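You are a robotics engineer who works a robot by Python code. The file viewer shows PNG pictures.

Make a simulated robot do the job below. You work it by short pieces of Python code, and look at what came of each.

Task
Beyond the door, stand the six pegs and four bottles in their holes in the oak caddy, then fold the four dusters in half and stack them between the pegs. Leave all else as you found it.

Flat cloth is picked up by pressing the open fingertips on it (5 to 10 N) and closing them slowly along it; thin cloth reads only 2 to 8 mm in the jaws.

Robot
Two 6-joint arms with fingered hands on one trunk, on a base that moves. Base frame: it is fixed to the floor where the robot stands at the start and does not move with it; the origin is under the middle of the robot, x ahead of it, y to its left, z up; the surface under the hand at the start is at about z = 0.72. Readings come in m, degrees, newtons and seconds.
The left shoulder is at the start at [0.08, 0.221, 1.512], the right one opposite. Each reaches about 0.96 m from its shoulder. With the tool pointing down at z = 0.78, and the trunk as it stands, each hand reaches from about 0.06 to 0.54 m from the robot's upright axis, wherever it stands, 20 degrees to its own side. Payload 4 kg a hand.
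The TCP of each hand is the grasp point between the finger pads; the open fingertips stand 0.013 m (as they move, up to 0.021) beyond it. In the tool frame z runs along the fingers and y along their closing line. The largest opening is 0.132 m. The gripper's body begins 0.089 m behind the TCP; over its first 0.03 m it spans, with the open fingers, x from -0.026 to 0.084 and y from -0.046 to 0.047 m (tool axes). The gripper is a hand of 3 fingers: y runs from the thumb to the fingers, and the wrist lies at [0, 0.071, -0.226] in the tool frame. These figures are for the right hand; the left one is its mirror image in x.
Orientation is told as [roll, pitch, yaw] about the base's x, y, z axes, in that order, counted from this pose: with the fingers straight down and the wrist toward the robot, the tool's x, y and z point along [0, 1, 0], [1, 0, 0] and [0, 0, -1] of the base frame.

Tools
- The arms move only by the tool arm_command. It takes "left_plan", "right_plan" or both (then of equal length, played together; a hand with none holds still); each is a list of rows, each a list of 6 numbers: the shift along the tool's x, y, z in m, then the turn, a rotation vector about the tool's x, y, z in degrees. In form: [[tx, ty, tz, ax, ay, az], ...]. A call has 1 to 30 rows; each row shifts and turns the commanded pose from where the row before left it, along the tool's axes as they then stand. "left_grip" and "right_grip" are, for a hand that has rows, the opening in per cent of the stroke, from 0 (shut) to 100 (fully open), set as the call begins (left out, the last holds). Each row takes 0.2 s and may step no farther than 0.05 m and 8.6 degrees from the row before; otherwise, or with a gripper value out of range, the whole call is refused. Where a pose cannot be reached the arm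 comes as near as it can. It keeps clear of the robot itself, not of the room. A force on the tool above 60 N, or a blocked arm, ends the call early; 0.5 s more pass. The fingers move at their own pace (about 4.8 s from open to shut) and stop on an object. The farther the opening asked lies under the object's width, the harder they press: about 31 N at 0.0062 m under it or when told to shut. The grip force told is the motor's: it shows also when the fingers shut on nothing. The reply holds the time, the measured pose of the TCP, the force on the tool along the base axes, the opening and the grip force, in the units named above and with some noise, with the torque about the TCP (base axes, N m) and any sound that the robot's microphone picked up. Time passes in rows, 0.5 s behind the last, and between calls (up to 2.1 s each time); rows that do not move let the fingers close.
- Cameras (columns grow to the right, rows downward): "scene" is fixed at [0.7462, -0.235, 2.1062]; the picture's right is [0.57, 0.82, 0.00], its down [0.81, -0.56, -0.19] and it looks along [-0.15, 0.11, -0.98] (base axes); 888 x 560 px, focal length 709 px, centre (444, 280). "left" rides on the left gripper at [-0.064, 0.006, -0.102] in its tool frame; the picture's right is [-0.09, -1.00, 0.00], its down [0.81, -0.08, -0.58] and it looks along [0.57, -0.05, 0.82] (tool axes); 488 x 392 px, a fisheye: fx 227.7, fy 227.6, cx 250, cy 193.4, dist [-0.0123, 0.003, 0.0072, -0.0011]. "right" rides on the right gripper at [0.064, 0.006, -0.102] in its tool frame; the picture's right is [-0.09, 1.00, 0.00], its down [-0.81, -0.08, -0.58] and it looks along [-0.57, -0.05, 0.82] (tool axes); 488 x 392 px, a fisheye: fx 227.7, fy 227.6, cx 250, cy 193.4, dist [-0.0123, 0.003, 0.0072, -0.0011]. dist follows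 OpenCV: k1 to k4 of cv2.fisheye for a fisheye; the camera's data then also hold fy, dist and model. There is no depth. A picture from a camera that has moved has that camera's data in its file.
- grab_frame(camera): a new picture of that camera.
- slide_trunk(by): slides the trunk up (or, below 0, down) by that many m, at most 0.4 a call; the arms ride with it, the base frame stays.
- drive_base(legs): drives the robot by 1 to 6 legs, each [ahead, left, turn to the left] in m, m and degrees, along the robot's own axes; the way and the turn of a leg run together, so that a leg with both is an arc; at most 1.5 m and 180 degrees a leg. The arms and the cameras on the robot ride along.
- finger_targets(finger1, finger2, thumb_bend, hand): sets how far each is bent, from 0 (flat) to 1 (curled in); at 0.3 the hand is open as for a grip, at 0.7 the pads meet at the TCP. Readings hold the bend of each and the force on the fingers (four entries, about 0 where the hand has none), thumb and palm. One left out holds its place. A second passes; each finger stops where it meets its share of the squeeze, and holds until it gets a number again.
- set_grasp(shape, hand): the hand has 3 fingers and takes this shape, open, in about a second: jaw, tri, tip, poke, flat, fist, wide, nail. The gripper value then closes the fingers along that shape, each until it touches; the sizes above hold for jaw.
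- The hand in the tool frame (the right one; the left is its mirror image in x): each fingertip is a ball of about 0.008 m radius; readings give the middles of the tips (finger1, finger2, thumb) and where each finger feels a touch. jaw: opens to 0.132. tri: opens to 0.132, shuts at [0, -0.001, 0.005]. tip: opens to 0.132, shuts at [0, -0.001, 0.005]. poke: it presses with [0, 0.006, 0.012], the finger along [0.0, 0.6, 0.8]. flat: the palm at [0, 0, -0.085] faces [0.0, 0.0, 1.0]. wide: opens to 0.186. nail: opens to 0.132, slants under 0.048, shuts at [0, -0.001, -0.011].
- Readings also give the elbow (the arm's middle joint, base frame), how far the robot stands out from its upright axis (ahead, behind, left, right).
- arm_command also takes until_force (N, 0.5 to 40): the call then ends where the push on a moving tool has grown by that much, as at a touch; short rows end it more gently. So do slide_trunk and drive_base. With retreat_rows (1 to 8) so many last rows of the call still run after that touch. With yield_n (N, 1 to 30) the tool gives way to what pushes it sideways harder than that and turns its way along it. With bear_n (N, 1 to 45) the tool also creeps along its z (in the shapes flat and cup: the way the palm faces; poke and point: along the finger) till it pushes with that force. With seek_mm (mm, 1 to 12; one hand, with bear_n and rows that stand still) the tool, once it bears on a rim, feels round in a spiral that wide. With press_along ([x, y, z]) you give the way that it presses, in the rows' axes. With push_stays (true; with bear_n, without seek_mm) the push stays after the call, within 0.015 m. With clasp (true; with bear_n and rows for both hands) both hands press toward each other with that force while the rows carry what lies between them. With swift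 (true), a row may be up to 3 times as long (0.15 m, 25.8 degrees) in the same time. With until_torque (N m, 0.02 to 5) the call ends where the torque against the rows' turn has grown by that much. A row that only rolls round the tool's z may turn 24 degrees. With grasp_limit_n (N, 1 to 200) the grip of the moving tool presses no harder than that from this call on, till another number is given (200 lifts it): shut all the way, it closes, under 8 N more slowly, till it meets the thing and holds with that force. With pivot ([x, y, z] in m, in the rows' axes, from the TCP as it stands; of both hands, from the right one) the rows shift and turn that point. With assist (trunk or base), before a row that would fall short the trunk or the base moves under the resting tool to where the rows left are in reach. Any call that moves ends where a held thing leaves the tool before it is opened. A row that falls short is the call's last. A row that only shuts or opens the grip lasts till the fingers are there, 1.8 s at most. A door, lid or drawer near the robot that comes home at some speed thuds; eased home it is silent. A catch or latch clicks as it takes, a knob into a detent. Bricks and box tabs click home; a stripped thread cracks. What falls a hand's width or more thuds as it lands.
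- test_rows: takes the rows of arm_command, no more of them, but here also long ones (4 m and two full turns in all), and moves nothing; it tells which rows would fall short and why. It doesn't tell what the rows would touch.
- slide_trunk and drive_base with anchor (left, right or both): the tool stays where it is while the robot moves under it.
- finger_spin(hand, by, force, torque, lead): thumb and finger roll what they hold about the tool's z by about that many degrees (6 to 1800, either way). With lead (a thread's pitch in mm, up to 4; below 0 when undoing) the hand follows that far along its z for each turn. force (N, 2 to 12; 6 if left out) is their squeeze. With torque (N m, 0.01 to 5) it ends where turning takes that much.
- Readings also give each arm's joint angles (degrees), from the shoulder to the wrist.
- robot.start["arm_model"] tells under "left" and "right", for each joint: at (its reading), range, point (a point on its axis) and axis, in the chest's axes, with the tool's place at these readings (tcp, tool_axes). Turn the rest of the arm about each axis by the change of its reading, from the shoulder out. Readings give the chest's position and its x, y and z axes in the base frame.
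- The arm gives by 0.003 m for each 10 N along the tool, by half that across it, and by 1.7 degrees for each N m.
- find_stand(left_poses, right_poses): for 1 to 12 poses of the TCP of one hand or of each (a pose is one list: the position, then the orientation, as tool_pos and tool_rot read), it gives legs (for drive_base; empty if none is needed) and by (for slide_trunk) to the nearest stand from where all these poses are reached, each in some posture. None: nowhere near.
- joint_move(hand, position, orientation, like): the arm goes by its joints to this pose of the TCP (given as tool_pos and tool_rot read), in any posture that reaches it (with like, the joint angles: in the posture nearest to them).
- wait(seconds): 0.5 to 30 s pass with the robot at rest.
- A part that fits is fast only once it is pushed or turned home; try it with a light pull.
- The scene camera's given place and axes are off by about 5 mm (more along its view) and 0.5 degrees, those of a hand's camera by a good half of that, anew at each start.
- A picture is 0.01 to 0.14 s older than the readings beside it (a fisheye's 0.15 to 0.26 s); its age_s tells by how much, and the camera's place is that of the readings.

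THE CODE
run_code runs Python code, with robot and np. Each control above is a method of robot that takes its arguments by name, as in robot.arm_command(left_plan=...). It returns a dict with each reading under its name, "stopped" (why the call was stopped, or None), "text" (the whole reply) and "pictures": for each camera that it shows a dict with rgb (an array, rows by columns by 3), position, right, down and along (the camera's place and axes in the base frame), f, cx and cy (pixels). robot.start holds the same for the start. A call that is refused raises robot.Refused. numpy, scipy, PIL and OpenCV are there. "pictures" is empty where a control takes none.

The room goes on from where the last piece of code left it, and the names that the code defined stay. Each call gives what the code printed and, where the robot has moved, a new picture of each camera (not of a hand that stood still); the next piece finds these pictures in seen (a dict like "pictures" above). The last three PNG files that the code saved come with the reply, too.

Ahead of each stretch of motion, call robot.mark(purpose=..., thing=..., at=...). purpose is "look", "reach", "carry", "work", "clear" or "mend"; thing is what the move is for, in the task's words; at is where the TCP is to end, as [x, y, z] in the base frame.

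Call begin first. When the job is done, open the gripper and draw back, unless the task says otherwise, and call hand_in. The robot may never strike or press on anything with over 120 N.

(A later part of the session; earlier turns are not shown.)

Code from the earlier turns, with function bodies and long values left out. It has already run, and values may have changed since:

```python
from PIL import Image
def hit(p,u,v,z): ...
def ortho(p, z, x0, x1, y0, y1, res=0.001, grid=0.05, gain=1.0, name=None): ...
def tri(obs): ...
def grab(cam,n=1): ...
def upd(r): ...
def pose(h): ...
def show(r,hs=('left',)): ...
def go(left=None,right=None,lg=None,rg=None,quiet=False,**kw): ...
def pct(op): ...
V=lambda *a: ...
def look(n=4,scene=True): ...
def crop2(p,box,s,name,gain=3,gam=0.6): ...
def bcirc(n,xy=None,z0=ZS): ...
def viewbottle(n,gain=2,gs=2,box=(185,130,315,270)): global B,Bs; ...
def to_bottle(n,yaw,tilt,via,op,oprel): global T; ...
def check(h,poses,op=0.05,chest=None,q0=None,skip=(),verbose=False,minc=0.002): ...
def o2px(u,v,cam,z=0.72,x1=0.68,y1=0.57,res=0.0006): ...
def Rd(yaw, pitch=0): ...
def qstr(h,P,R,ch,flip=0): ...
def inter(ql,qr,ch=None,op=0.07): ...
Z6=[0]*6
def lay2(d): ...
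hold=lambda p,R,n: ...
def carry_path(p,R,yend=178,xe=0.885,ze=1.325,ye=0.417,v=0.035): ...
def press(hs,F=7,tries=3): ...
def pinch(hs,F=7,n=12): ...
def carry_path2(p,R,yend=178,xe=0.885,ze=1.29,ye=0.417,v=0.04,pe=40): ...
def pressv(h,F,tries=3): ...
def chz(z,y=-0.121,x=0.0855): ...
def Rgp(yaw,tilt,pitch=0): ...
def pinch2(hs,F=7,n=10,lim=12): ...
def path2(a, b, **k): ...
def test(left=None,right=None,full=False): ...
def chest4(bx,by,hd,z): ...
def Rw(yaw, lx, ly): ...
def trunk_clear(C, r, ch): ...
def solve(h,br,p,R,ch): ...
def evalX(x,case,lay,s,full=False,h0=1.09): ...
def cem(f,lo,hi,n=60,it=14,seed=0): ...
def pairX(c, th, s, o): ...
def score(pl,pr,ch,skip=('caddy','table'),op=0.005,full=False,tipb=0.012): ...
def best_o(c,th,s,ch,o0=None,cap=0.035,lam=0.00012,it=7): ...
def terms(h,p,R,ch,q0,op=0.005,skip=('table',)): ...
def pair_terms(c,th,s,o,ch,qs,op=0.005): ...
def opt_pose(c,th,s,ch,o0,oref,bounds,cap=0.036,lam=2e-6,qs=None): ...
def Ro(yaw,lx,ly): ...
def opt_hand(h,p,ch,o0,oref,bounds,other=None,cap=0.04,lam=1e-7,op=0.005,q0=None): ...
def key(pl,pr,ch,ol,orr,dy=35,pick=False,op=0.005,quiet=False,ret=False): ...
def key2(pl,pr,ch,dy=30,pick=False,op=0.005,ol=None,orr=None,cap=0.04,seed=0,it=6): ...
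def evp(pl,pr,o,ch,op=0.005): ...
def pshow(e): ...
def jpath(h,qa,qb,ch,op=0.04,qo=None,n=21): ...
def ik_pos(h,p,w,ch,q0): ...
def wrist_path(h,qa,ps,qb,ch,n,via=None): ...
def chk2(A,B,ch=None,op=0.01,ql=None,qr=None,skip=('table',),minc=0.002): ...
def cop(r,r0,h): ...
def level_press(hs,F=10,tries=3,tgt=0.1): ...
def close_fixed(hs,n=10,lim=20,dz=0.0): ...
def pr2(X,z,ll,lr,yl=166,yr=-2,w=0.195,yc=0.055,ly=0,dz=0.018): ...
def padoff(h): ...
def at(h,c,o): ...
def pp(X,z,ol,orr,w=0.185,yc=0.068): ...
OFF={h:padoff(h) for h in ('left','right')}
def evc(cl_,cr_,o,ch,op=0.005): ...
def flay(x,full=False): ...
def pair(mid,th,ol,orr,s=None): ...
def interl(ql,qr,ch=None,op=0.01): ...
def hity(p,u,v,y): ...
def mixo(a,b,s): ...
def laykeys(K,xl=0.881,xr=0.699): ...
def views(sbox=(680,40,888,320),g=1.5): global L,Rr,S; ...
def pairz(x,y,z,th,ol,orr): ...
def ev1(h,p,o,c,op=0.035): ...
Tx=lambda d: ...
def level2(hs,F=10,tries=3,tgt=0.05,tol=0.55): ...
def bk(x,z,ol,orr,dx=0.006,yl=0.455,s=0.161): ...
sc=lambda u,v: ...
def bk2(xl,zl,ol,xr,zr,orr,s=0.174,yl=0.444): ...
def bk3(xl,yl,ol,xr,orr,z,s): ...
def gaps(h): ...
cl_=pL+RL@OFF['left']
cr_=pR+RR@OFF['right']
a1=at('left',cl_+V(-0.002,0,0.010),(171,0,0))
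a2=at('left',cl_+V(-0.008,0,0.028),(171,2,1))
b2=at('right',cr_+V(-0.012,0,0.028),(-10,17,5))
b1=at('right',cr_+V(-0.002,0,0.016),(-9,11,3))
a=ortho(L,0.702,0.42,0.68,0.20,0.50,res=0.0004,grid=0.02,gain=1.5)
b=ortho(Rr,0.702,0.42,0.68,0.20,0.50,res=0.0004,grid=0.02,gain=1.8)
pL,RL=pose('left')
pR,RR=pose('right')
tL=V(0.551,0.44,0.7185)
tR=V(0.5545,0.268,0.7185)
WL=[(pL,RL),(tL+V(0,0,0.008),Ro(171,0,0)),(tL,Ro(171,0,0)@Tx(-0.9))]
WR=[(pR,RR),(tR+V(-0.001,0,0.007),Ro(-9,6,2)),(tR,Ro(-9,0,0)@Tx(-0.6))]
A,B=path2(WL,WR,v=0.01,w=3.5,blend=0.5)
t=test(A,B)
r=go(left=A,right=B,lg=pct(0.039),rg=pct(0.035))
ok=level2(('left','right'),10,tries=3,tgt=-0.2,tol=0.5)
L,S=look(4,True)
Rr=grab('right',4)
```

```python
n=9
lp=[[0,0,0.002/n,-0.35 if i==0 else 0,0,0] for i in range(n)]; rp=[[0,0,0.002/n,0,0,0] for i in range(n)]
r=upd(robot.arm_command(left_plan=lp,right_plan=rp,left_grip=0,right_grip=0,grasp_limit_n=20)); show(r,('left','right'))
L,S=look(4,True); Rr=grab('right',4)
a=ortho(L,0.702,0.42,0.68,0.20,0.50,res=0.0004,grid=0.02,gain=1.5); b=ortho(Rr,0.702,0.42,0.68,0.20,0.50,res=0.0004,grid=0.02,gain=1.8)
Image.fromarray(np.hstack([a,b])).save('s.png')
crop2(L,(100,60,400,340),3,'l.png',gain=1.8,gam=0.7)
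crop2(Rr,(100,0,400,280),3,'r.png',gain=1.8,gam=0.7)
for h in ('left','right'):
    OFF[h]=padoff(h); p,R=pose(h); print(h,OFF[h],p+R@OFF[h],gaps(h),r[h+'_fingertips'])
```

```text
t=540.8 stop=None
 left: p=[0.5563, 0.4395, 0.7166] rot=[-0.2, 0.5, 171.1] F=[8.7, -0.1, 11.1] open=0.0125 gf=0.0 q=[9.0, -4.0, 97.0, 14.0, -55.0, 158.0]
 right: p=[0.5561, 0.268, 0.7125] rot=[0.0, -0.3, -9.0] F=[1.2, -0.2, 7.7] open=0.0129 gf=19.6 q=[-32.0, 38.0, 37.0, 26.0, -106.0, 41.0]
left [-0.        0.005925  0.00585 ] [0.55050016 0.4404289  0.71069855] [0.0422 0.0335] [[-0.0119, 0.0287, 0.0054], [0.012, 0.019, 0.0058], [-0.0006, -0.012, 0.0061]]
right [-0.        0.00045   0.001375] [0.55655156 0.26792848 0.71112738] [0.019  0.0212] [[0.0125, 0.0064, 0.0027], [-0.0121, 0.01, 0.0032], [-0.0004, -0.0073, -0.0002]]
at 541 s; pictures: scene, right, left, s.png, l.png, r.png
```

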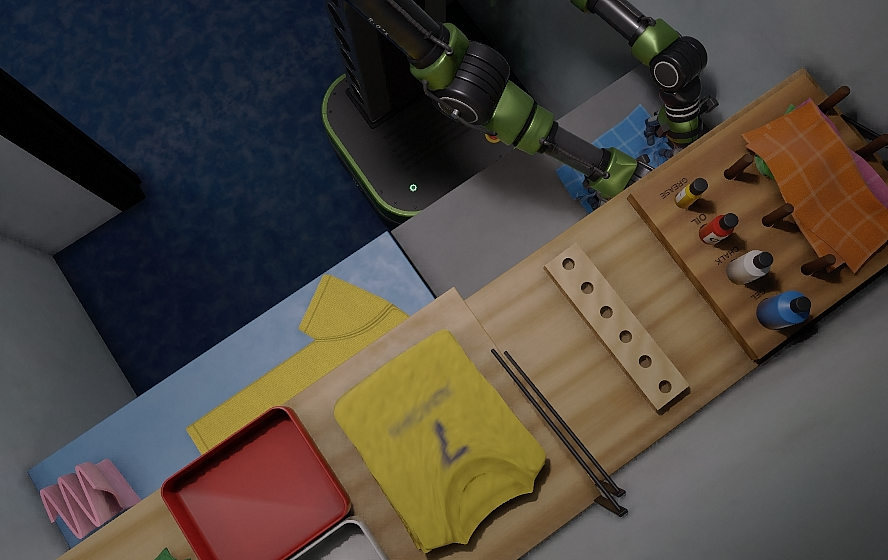

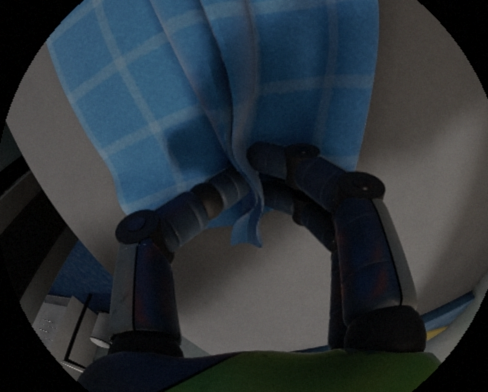

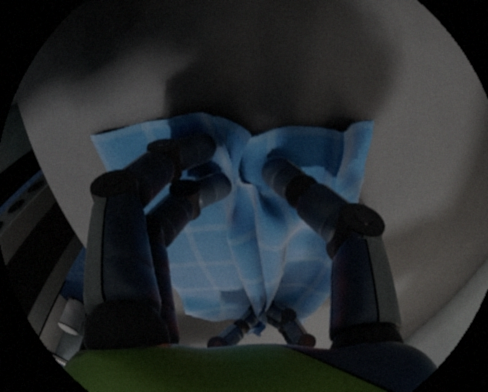

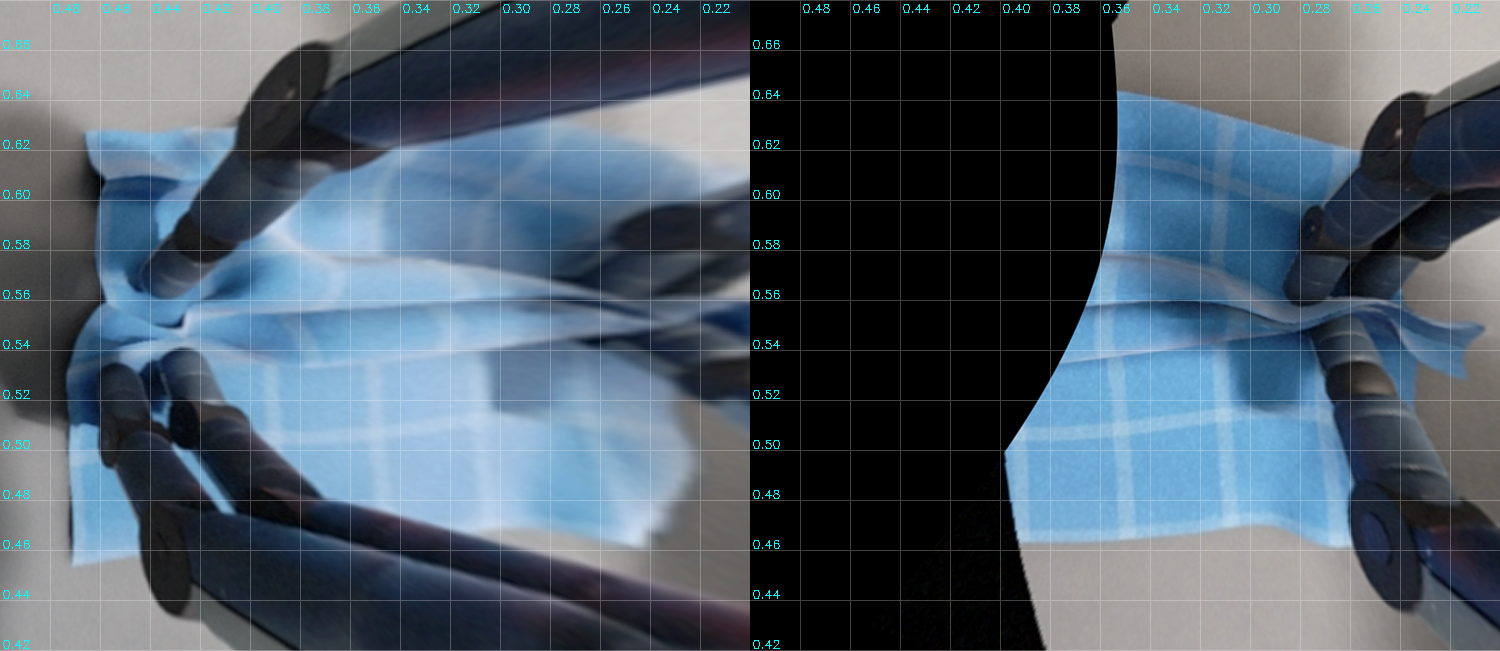

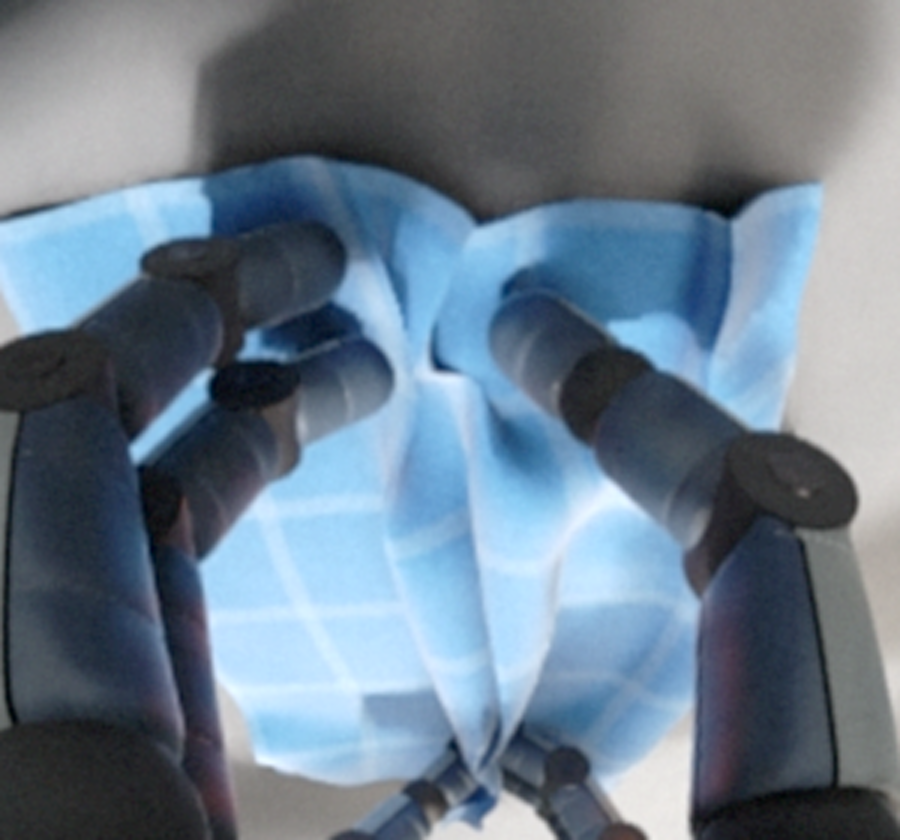

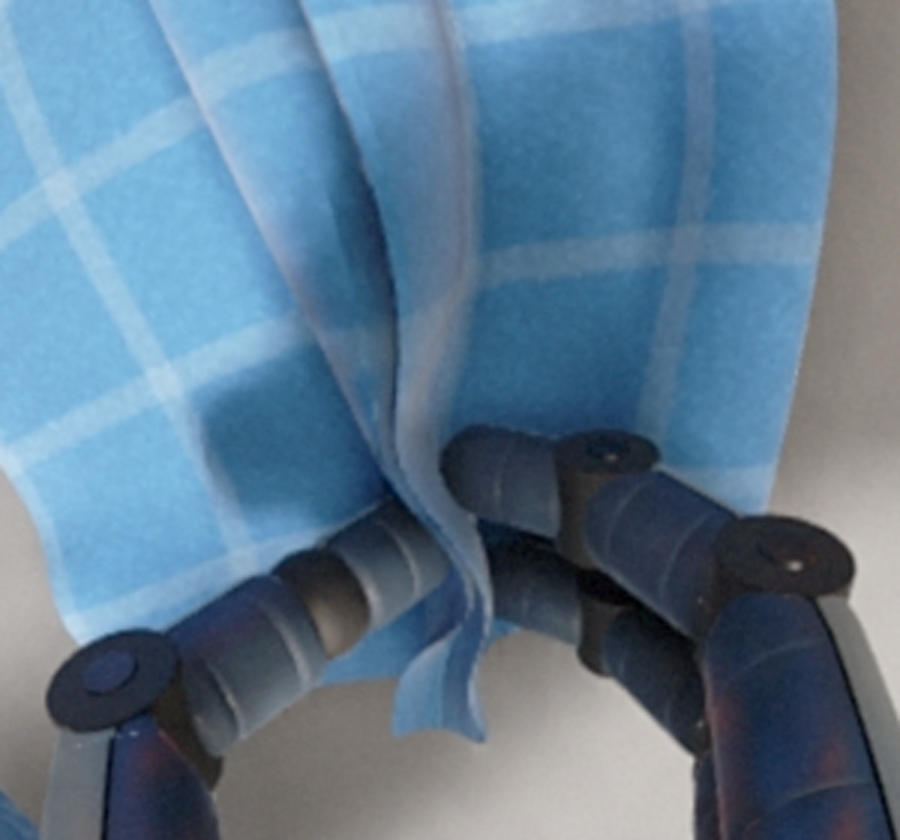

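```python
r=upd(robot.arm_command(left_plan=[[0,0,-0.0008,0,0,0],[0,0,-0.0007,0,0,0],Z6,Z6,Z6,Z6],left_grip=0,grasp_limit_n=20)); show(r,('left','right'))
L,S=look(4,True); Rr=grab('right',4)
a=ortho(L,0.702,0.42,0.68,0.20,0.50,res=0.0004,grid=0.02,gain=1.5)
Image.fromarray(a).save('s.png')
crop2(L,(100,60,400,340),3,'l.png',gain=1.8,gam=0.7)
for h in ('left','right'):
    OFF[h]=padoff(h); p,R=pose(h); print(h,OFF[h],p+R@OFF[h],gaps(h),r[h+'_fingertips'])
```

```text
t=542.9 stop=None
 left: p=[0.5508, 0.4405, 0.713] rot=[-0.1, -0.8, 171.1] F=[-1.6, 3.3, 7.5] open=0.0097 gf=19.6 q=[9.0, -4.0, 97.0, 13.0, -56.0, 158.0]
 right: p=[0.556, 0.2681, 0.713] rot=[0.0, -0.3, -9.0] F=[1.6, -2.1, 7.8] open=0.0113 gf=19.5 q=[-32.0, 38.0, 37.0, 26.0, -106.0, 41.0]
left [-0.        0.009125  0.002875] [0.54174686 0.44192276 0.71025269] [0.0234 0.0194] [[-0.0118, 0.0205, 0.003], [0.0119, 0.0154, 0.0043], [-0.0001, 0.0003, 0.0021]]
right [-0.        0.000175  0.00135 ] [0.55617982 0.26807152 0.71165093] [0.019  0.0201] [[0.0125, 0.0064, 0.0027], [-0.0118, 0.0089, 0.0031], [-0.0004, -0.0073, -0.0002]]
at 543 s; pictures: scene, left, s.png, l.png
```

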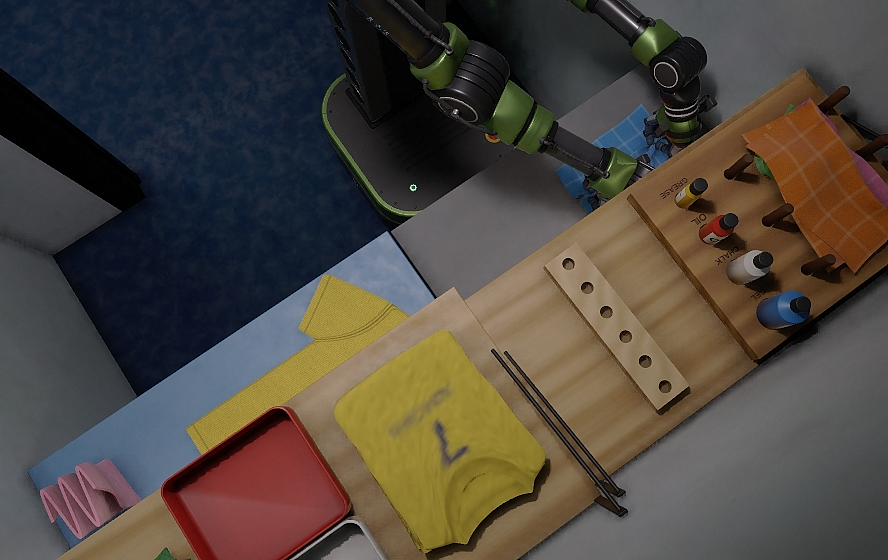

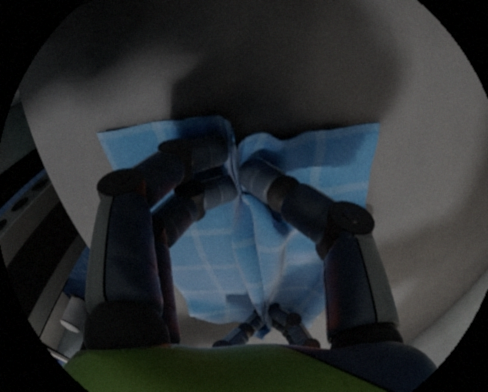

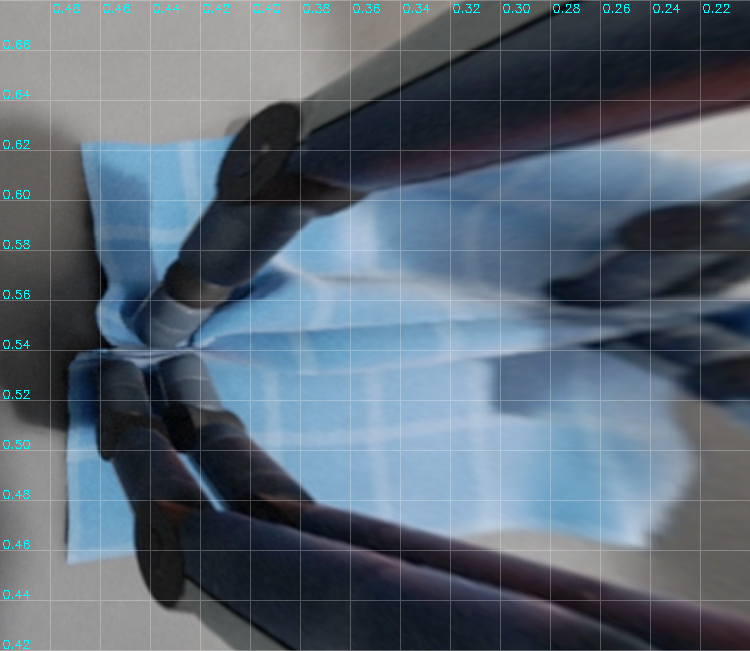

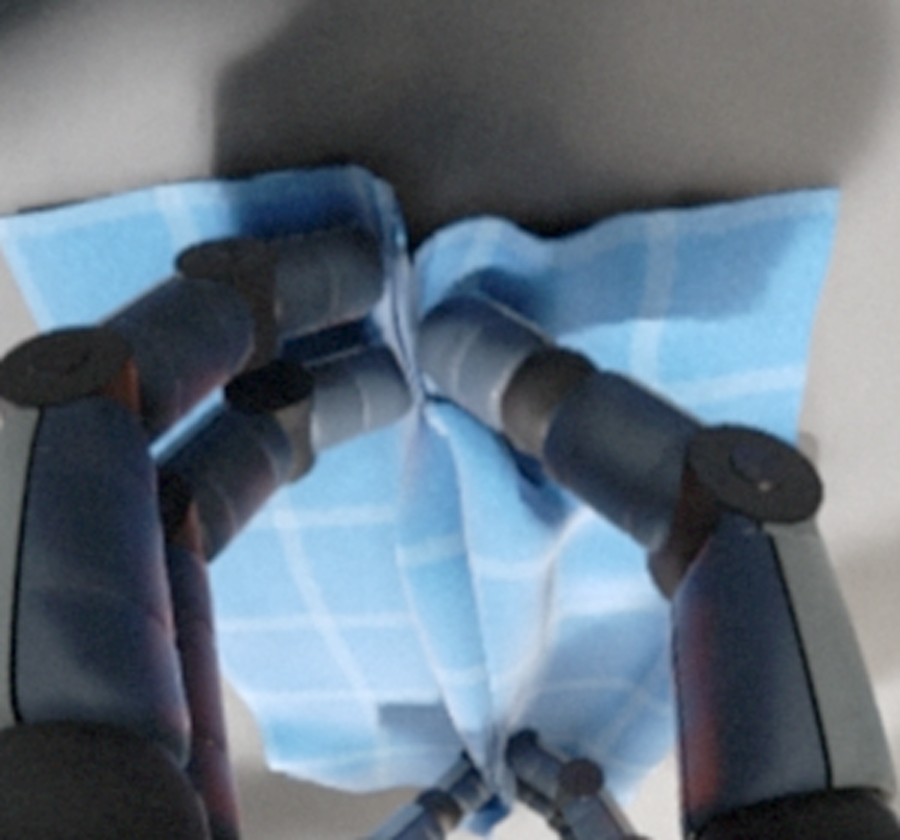

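```python
pL,RL=pose('left'); pR,RR=pose('right')
S_=0.1745
k1=pairz(0.546,0.355,0.724,4.6,(171,0,0),(-9,9,3))
k15=pairz(0.54,0.355,0.745,3.5,(171,3,2),(-9,20,6))
k2=pairz(0.53,0.356,0.79,1.5,(170,7,4),(-11,29,10))
k3=pairz(0.512,0.357,0.86,-2,(169,14,7),(-15,39,15))
A,B=path2([(pL,RL),k1[0],k15[0],k2[0],k3[0]],[(pR,RR),k1[1],k15[1],k2[1],k3[1]],v=0.014,w=4,blend=0.6)
q1,q2=chk2(A,B,op=0.01,minc=0.005); t=test(A,B); assert 'every row' in t
robot.mark(purpose='work',thing='blue duster',at=[0.522,0.444,0.86])
r=go(left=A,right=B); print(gaps('left'),gaps('right'))
views((500,0,780,260))
```

```text
left: n=15 ik_err=0.0000 jmargin=13 maxjstep=3 clear=(0.029, 'wallL', 30, 2) qend=[  7. -14. 128.   8. -61. 158.]
right: n=15 ik_err=0.0001 jmargin=8 maxjstep=10 clear=(0.011, 'shelf', 34, 1) qend=[-39.   2. 112.  19. -99.  51.]
between arms 0.057
  trunk [np.float64(0.034), np.float64(0.072)] j6 -61.0 -107.0 j7 159.0 51.0 j4 97.0 42.0
every row is in reach
left fingertips at the last pose, as now bent (base frame): [[0.505, 0.458, 0.856], [0.507, 0.434, 0.852], [0.523, 0.442, 0.859]]
right fingertips at the last pose, as now bent (base frame): [[0.515, 0.279, 0.862], [0.514, 0.256, 0.854], [0.501, 0.272, 0.852]]
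t=546.4 stop=None
 left: p=[0.5224, 0.4417, 0.8611] rot=[-9.5, 12.5, 168.0] F=[1.7, 0.6, -0.8] open=0.009 gf=20.3 q=[7.0, -15.0, 128.0, 9.0, -60.0, 158.0]
 right: p=[0.5069, 0.2698, 0.8572] rot=[27.3, -32.3, -23.0] F=[-0.4, 0.9, -0.3] open=0.0086 gf=20.2 q=[-39.0, 2.0, 112.0, 19.0, -99.0, 51.0]
[0.0233 0.0201] [0.0192 0.0204]
at 546 s; pictures: scene, right, left, s.png, l.png, r.png
```

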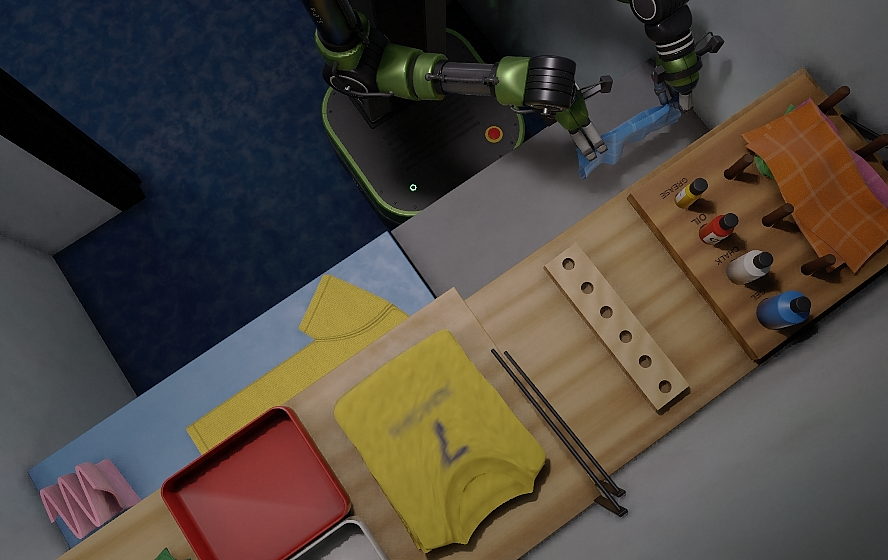

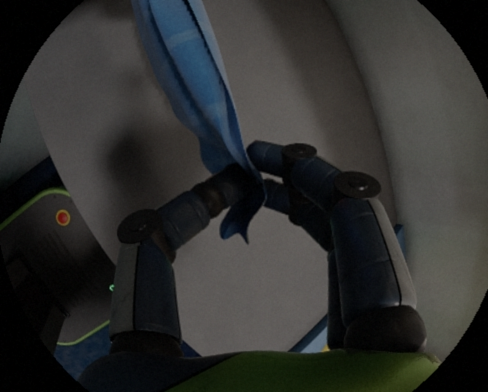

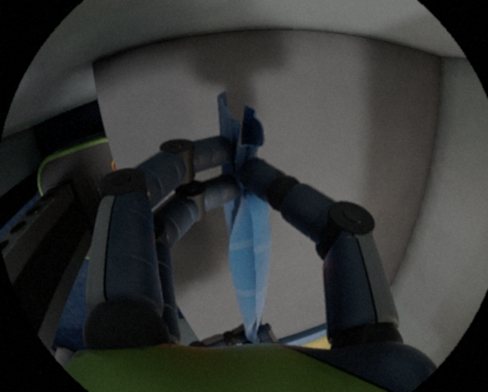

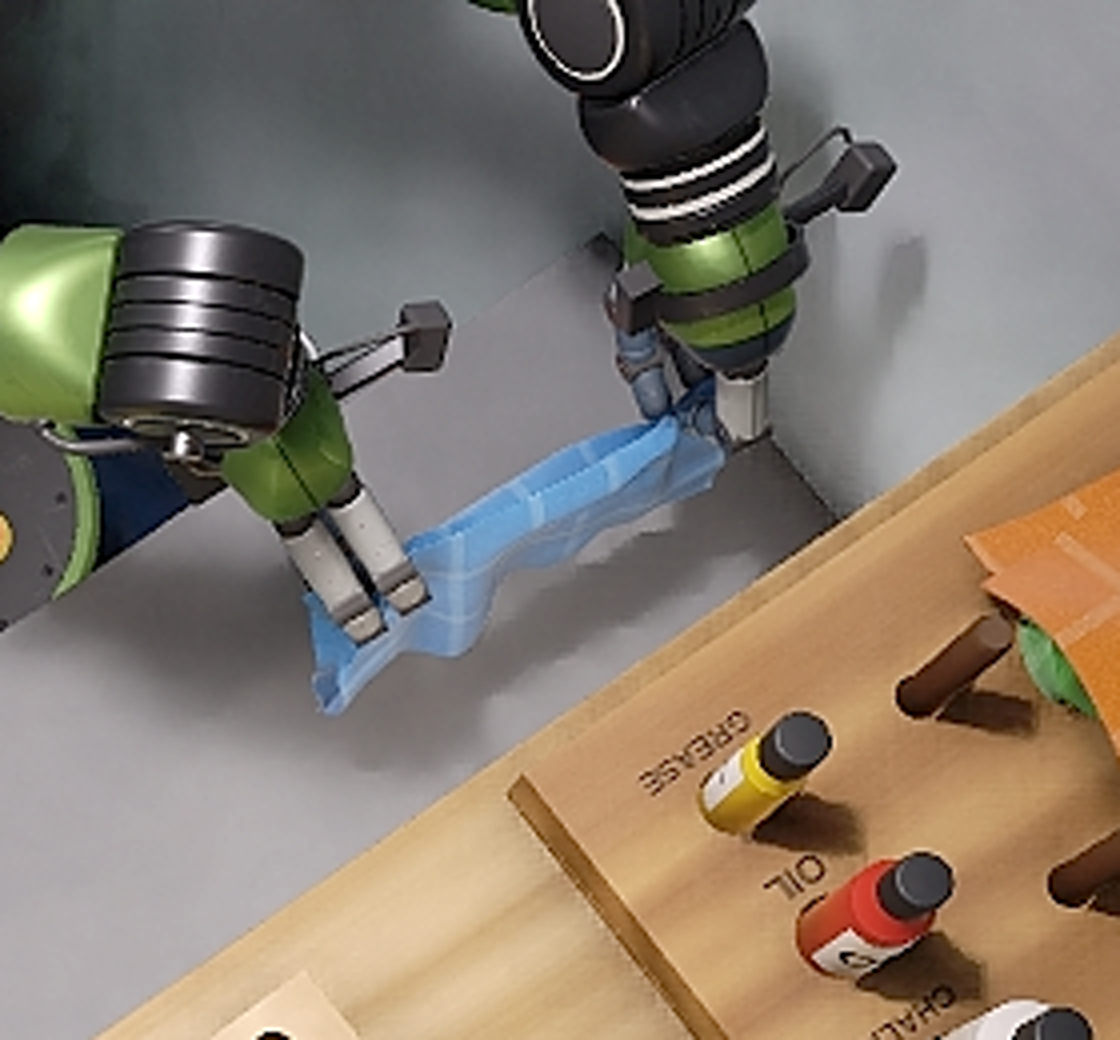

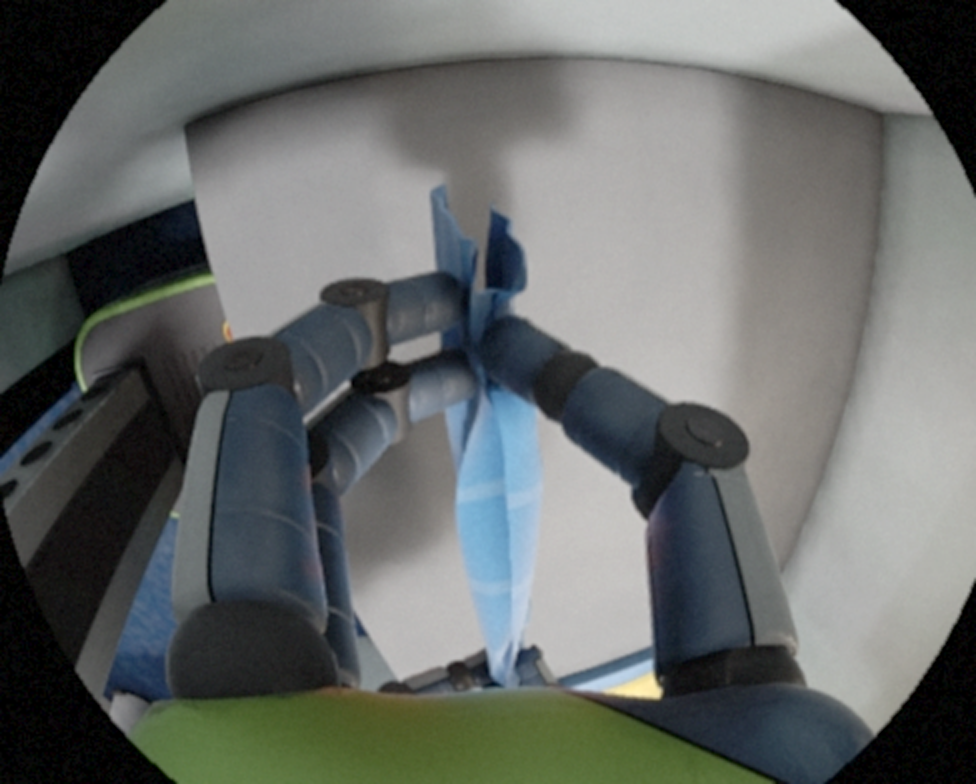

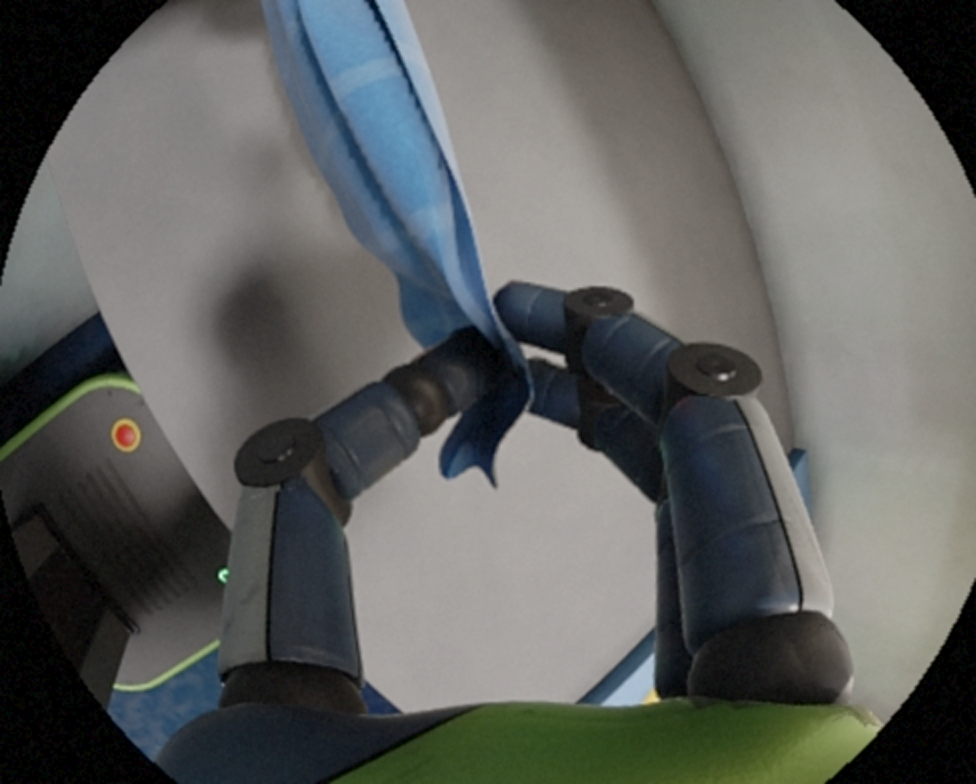

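```python
X,e=tri([(S,712/4+500,487/4),(L,495/2,210/2)]); print('far-left corner',X.round(3),e)
robot.mark(purpose='carry',thing='blue duster',at=[0.877,0.43,1.12])
for h in ('left','right'): OFF[h]=padoff(h)
r=upd(robot.slide_trunk(by=0.22)); show(r,('left','right')); print(r['chest position'],r['trunk travel left (down, up)'])
pL,RL=pose('left'); pR,RR=pose('right')
S_=0.175
KEYS=[(V(0.535,0.357,1.145),-5,(167,23,10),(-20,45,19)),
      (V(0.597,0.365,1.225),-18,(162,17,13),(-42,47,16)),
      (V(0.683,0.385,1.24),-51,(135,20,6),(-69,19,28)),
      (V(0.755,0.385,1.237),-78,(100,26,3),(-88,19,33)),
      (V(0.79,0.365,1.225),-90,(86,28,2),(-94,20,34))]
WL=[(pL,RL)]+[pair(*k)[0] for k in KEYS]; WR=[(pR,RR)]+[pair(*k)[1] for k in KEYS]
A,B=path2(WL,WR,v=0.03,w=6,blend=0.8)
q1,q2=chk2(A,B,minc=0.01); il=interl(q1,q2); t=test(A,B)
if 'every row' in t and min(i[0] for i in il)>0.018:
    r=go(left=A,right=B); views()
```

```text
far-left corner [0.543 0.471 0.775] [array([-0.6, -0.2]), array([ 1.2, -0.9])]
t=549.9 stop=None
 left: p=[0.5234, 0.4418, 1.0811] rot=[-9.5, 12.5, 168.0] F=[1.3, 0.7, -0.4] open=0.009 gf=19.9 q=[7.0, -15.0, 128.0, 9.0, -60.0, 158.0]
 right: p=[0.5068, 0.2694, 1.0763] rot=[27.3, -32.3, -23.0] F=[-0.5, 1.3, 0.1] open=0.0086 gf=20.0 q=[-39.0, 2.0, 112.0, 19.0, -99.0, 51.0]
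[0.0516, 0.1763, 1.5573] [-0.81, 0.03]
left: n=23 ik_err=0.0000 jmargin=14 maxjstep=6 clear=(0.042, 'wallL', 34, 14) qend=[  2.  50.  61.  39. -88.  81.]
right: n=23 ik_err=0.0000 jmargin=16 maxjstep=5 clear=(0.069, 'hR0', 15, 22) qend=[-24.  31.  83.  60. -63. 109.]
between arms 0.043
  trunk [np.float64(0.034), np.float64(0.072)] j6 -89.0 -99.0 j7 158.0 110.0 j4 61.0 83.0
every row is in reach
left fingertips at the last pose, as now bent (base frame): [[0.888, 0.374, 1.23], [0.867, 0.371, 1.218], [0.875, 0.354, 1.224]]
right fingertips at the last pose, as now bent (base frame): [[0.714, 0.358, 1.225], [0.691, 0.36, 1.217], [0.701, 0.37, 1.232]]
t=555.4 stop=None
 left: p=[0.8748, 0.3551, 1.2264] rot=[-27.5, -4.0, 86.7] F=[-3.5, 1.1, 1.7] open=0.0078 gf=20.5 q=[2.0, 49.0, 63.0, 38.0, -90.0, 81.0]
 right: p=[0.7029, 0.3621, 1.2275] rot=[20.1, 34.9, -87.6] F=[3.3, 1.9, 0.0] open=0.0086 gf=20.8 q=[-24.0, 30.0, 85.0, 60.0, -64.0, 110.0]
at 556 s; pictures: scene, right, left, s.png, l.png, r.png
```

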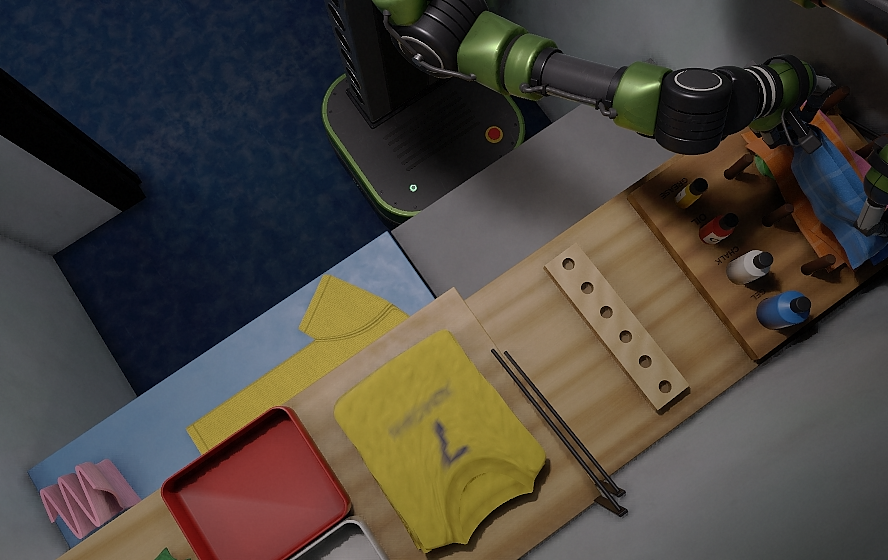

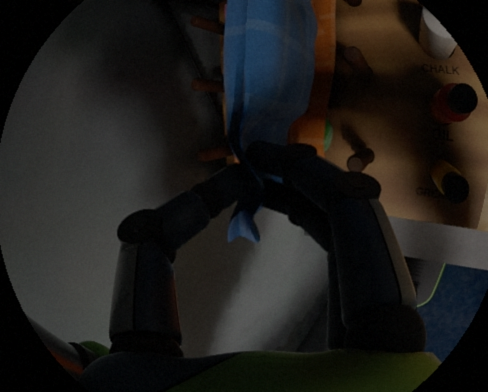

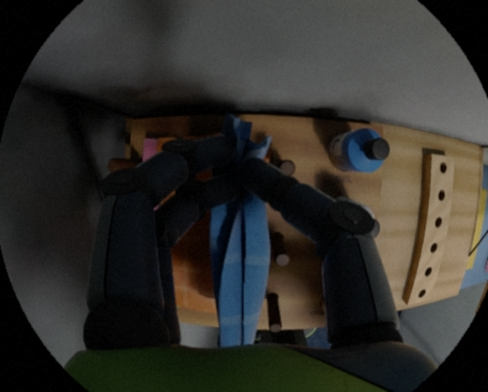

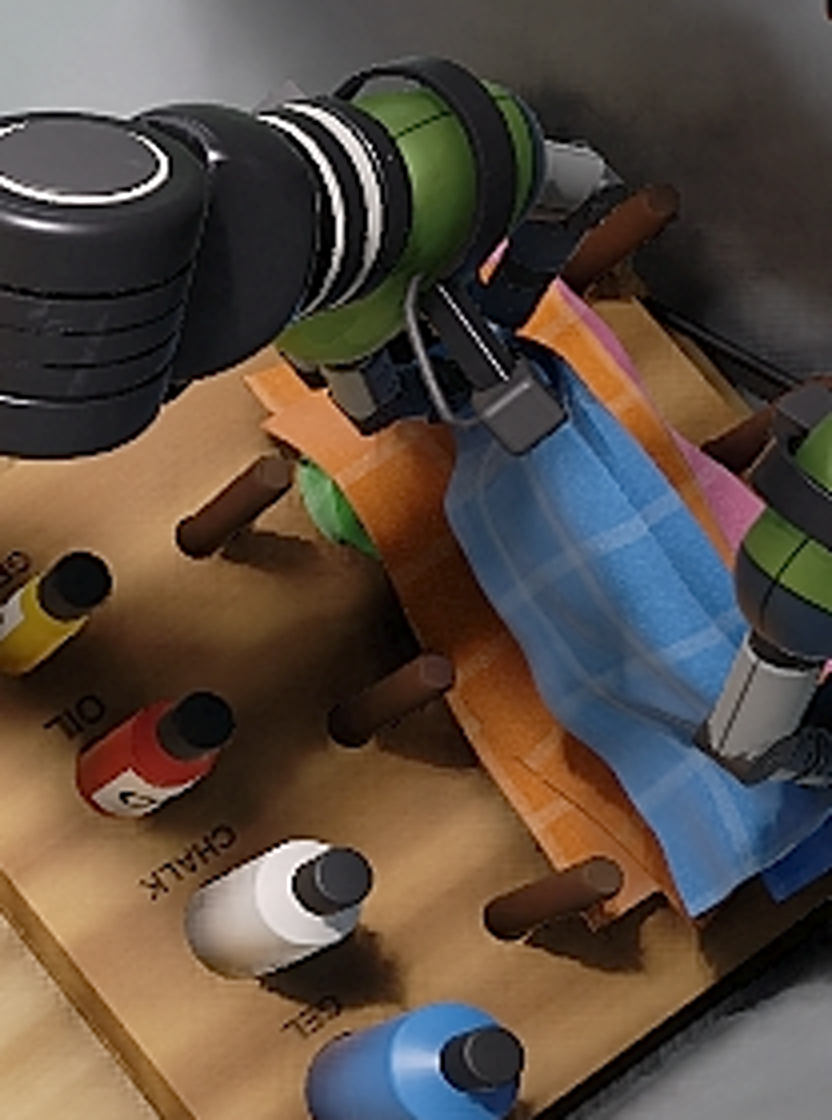

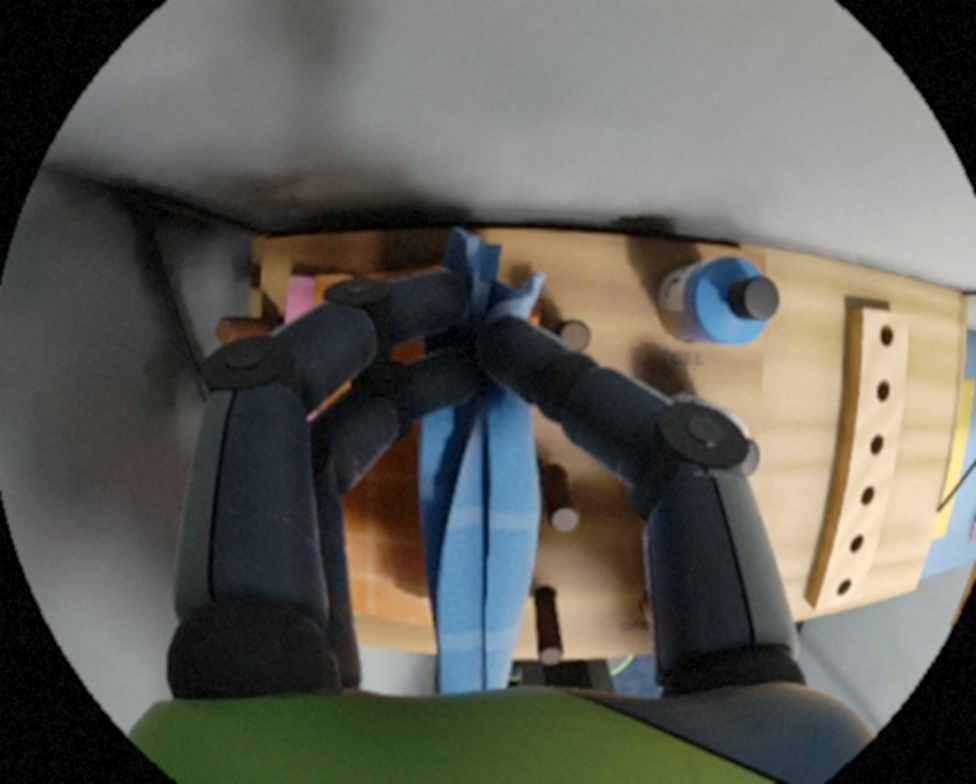

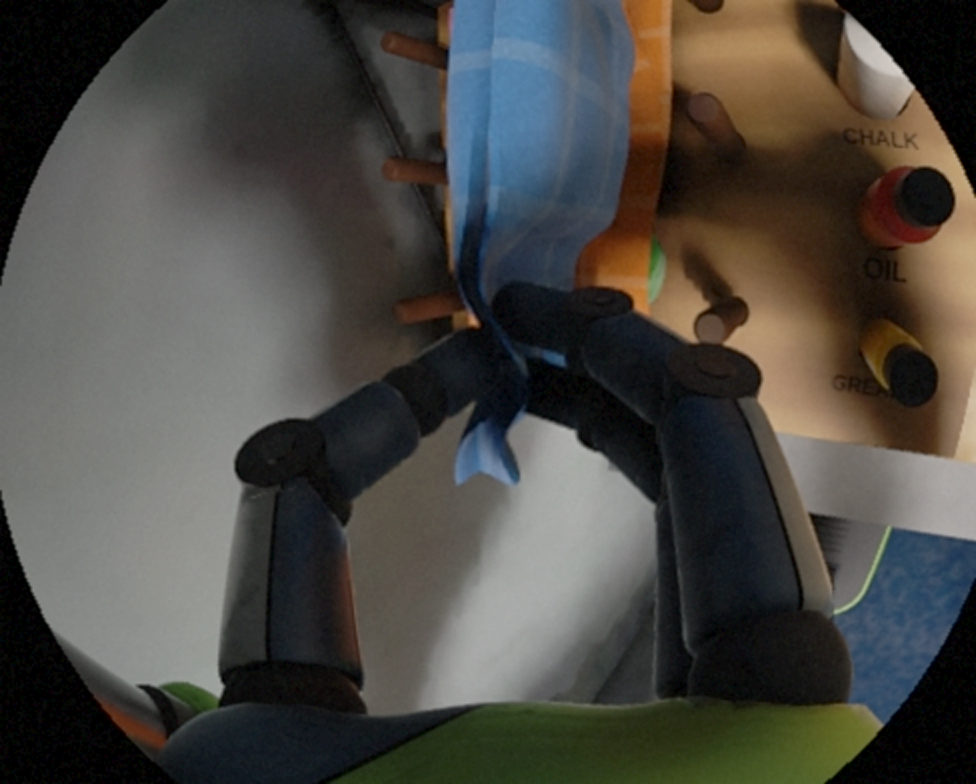

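```python
sc=lambda u,v:(S,u/4+680,v/4+40)
for a_,b_ in [((693,917),(543,273)),((778,900),(500,247))]:
    X,e=tri([sc(*a_),(L,b_[0]/2,b_[1]/2)]); print(a_,b_,X.round(3),e)
for (u,v) in [(645,815),(560,720),(497,612),(445,505),(455,430)]:
    print((u,v),[hit(*sc(u,v),z).round(3) for z in (1.13,1.145)])
for (u,v) in [(635,45),(628,130),(612,220),(580,250),(577,285),(565,365)]:
    print('R',(u,v),[hit(Rr,u/2,v/2,z).round(3) for z in (1.13,1.145)])
X,e=tri([sc(497,612),(Rr,628/2,150/2)]); print(X.round(3),e)
```

```text
(693, 917) (543, 273) [0.907 0.341 1.141] [array([-0.2, -0.3]), array([ 0.1, -0.5])]
(778, 900) (500, 247) [0.917 0.36  1.155] [array([-0.5, -0.5]), array([ 0., -1.])]
(645, 815) [array([0.872, 0.358, 1.13 ]), array([0.87 , 0.349, 1.145])]
(560, 720) [array([0.829, 0.356, 1.13 ]), array([0.827, 0.347, 1.145])]
(497, 612) [array([0.785, 0.364, 1.13 ]), array([0.785, 0.354, 1.145])]
(445, 505) [array([0.744, 0.374, 1.13 ]), array([0.744, 0.365, 1.145])]
(455, 430) [array([0.724, 0.396, 1.13 ]), array([0.725, 0.386, 1.145])]
R (635, 45) [array([0.83 , 0.354, 1.13 ]), array([0.822, 0.349, 1.145])]
R (628, 130) [array([0.788, 0.362, 1.13 ]), array([0.784, 0.356, 1.145])]
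R (612, 220) [array([0.747, 0.372, 1.13 ]), array([0.746, 0.366, 1.145])]
R (580, 250) [array([0.734, 0.388, 1.13 ]), array([0.734, 0.381, 1.145])]
R (577, 285) [array([0.718, 0.391, 1.13 ]), array([0.719, 0.383, 1.145])]
R (565, 365) [array([0.678, 0.398, 1.13 ]), array([0.683, 0.39 , 1.145])]
[0.784 0.368 1.118] [array([-2.1, -0.2]), array([-2.1, -2. ])]
at 556 s; pictures: none, as the robot has not moved
```

```python
oL0,oL1,oR0,oR1=(86,28,2),(84,26,10),(-94,20,34),(-96,19,32)
K=[(0.364,1.198,0.345,1.212,0),(0.367,1.177,0.348,1.196,0),(0.388,1.158,0.374,1.175,0.3),(0.413,1.136,0.408,1.149,0.7),(0.438,1.114,0.44,1.125,1)]
a,b=laykeys(K,0.8755,0.7055)
A,B=path2([pose('left')]+a,[pose('right')]+b,v=0.009,w=3,blend=0.6)
q1,q2=chk2(A,B,minc=0.008); t=test(A,B); assert 'every row' in t
r=go(left=A,right=B)
views()
```

```text
left: n=20 ik_err=0.0001 jmargin=26 maxjstep=1 clear=(0.027, 'hR2', 23, 7) qend=[  6.  49.  46.  32. -80.  68.]
right: n=20 ik_err=0.0001 jmargin=51 maxjstep=2 clear=(0.018, 'hR0', 3, 15) qend=[-31.  35.  61.  64. -48.  97.]
between arms 0.027
  trunk [np.float64(0.333), np.float64(0.214)] j6 -89.0 -64.0 j7 81.0 109.0 j4 46.0 61.0
every row is in reach
left fingertips at the last pose, as now bent (base frame): [[0.888, 0.447, 1.119], [0.866, 0.446, 1.108], [0.875, 0.429, 1.112]]
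right fingertips at the last pose, as now bent (base frame): [[0.716, 0.434, 1.123], [0.693, 0.436, 1.117], [0.704, 0.446, 1.13]]
t=560.0 stop=None
 left: p=[0.875, 0.4299, 1.1136] rot=[-25.3, -12.1, 86.9] F=[-1.2, 0.3, 2.2] open=0.007 gf=19.8 q=[6.0, 48.0, 48.0, 32.0, -80.0, 68.0]
 right: p=[0.7049, 0.4394, 1.1269] rot=[17.6, 33.6, -90.9] F=[2.4, 1.2, 0.4] open=0.0086 gf=20.3 q=[-32.0, 34.0, 62.0, 64.0, -48.0, 97.0]
at 560 s; pictures: scene, right, left, s.png, l.png, r.png
```

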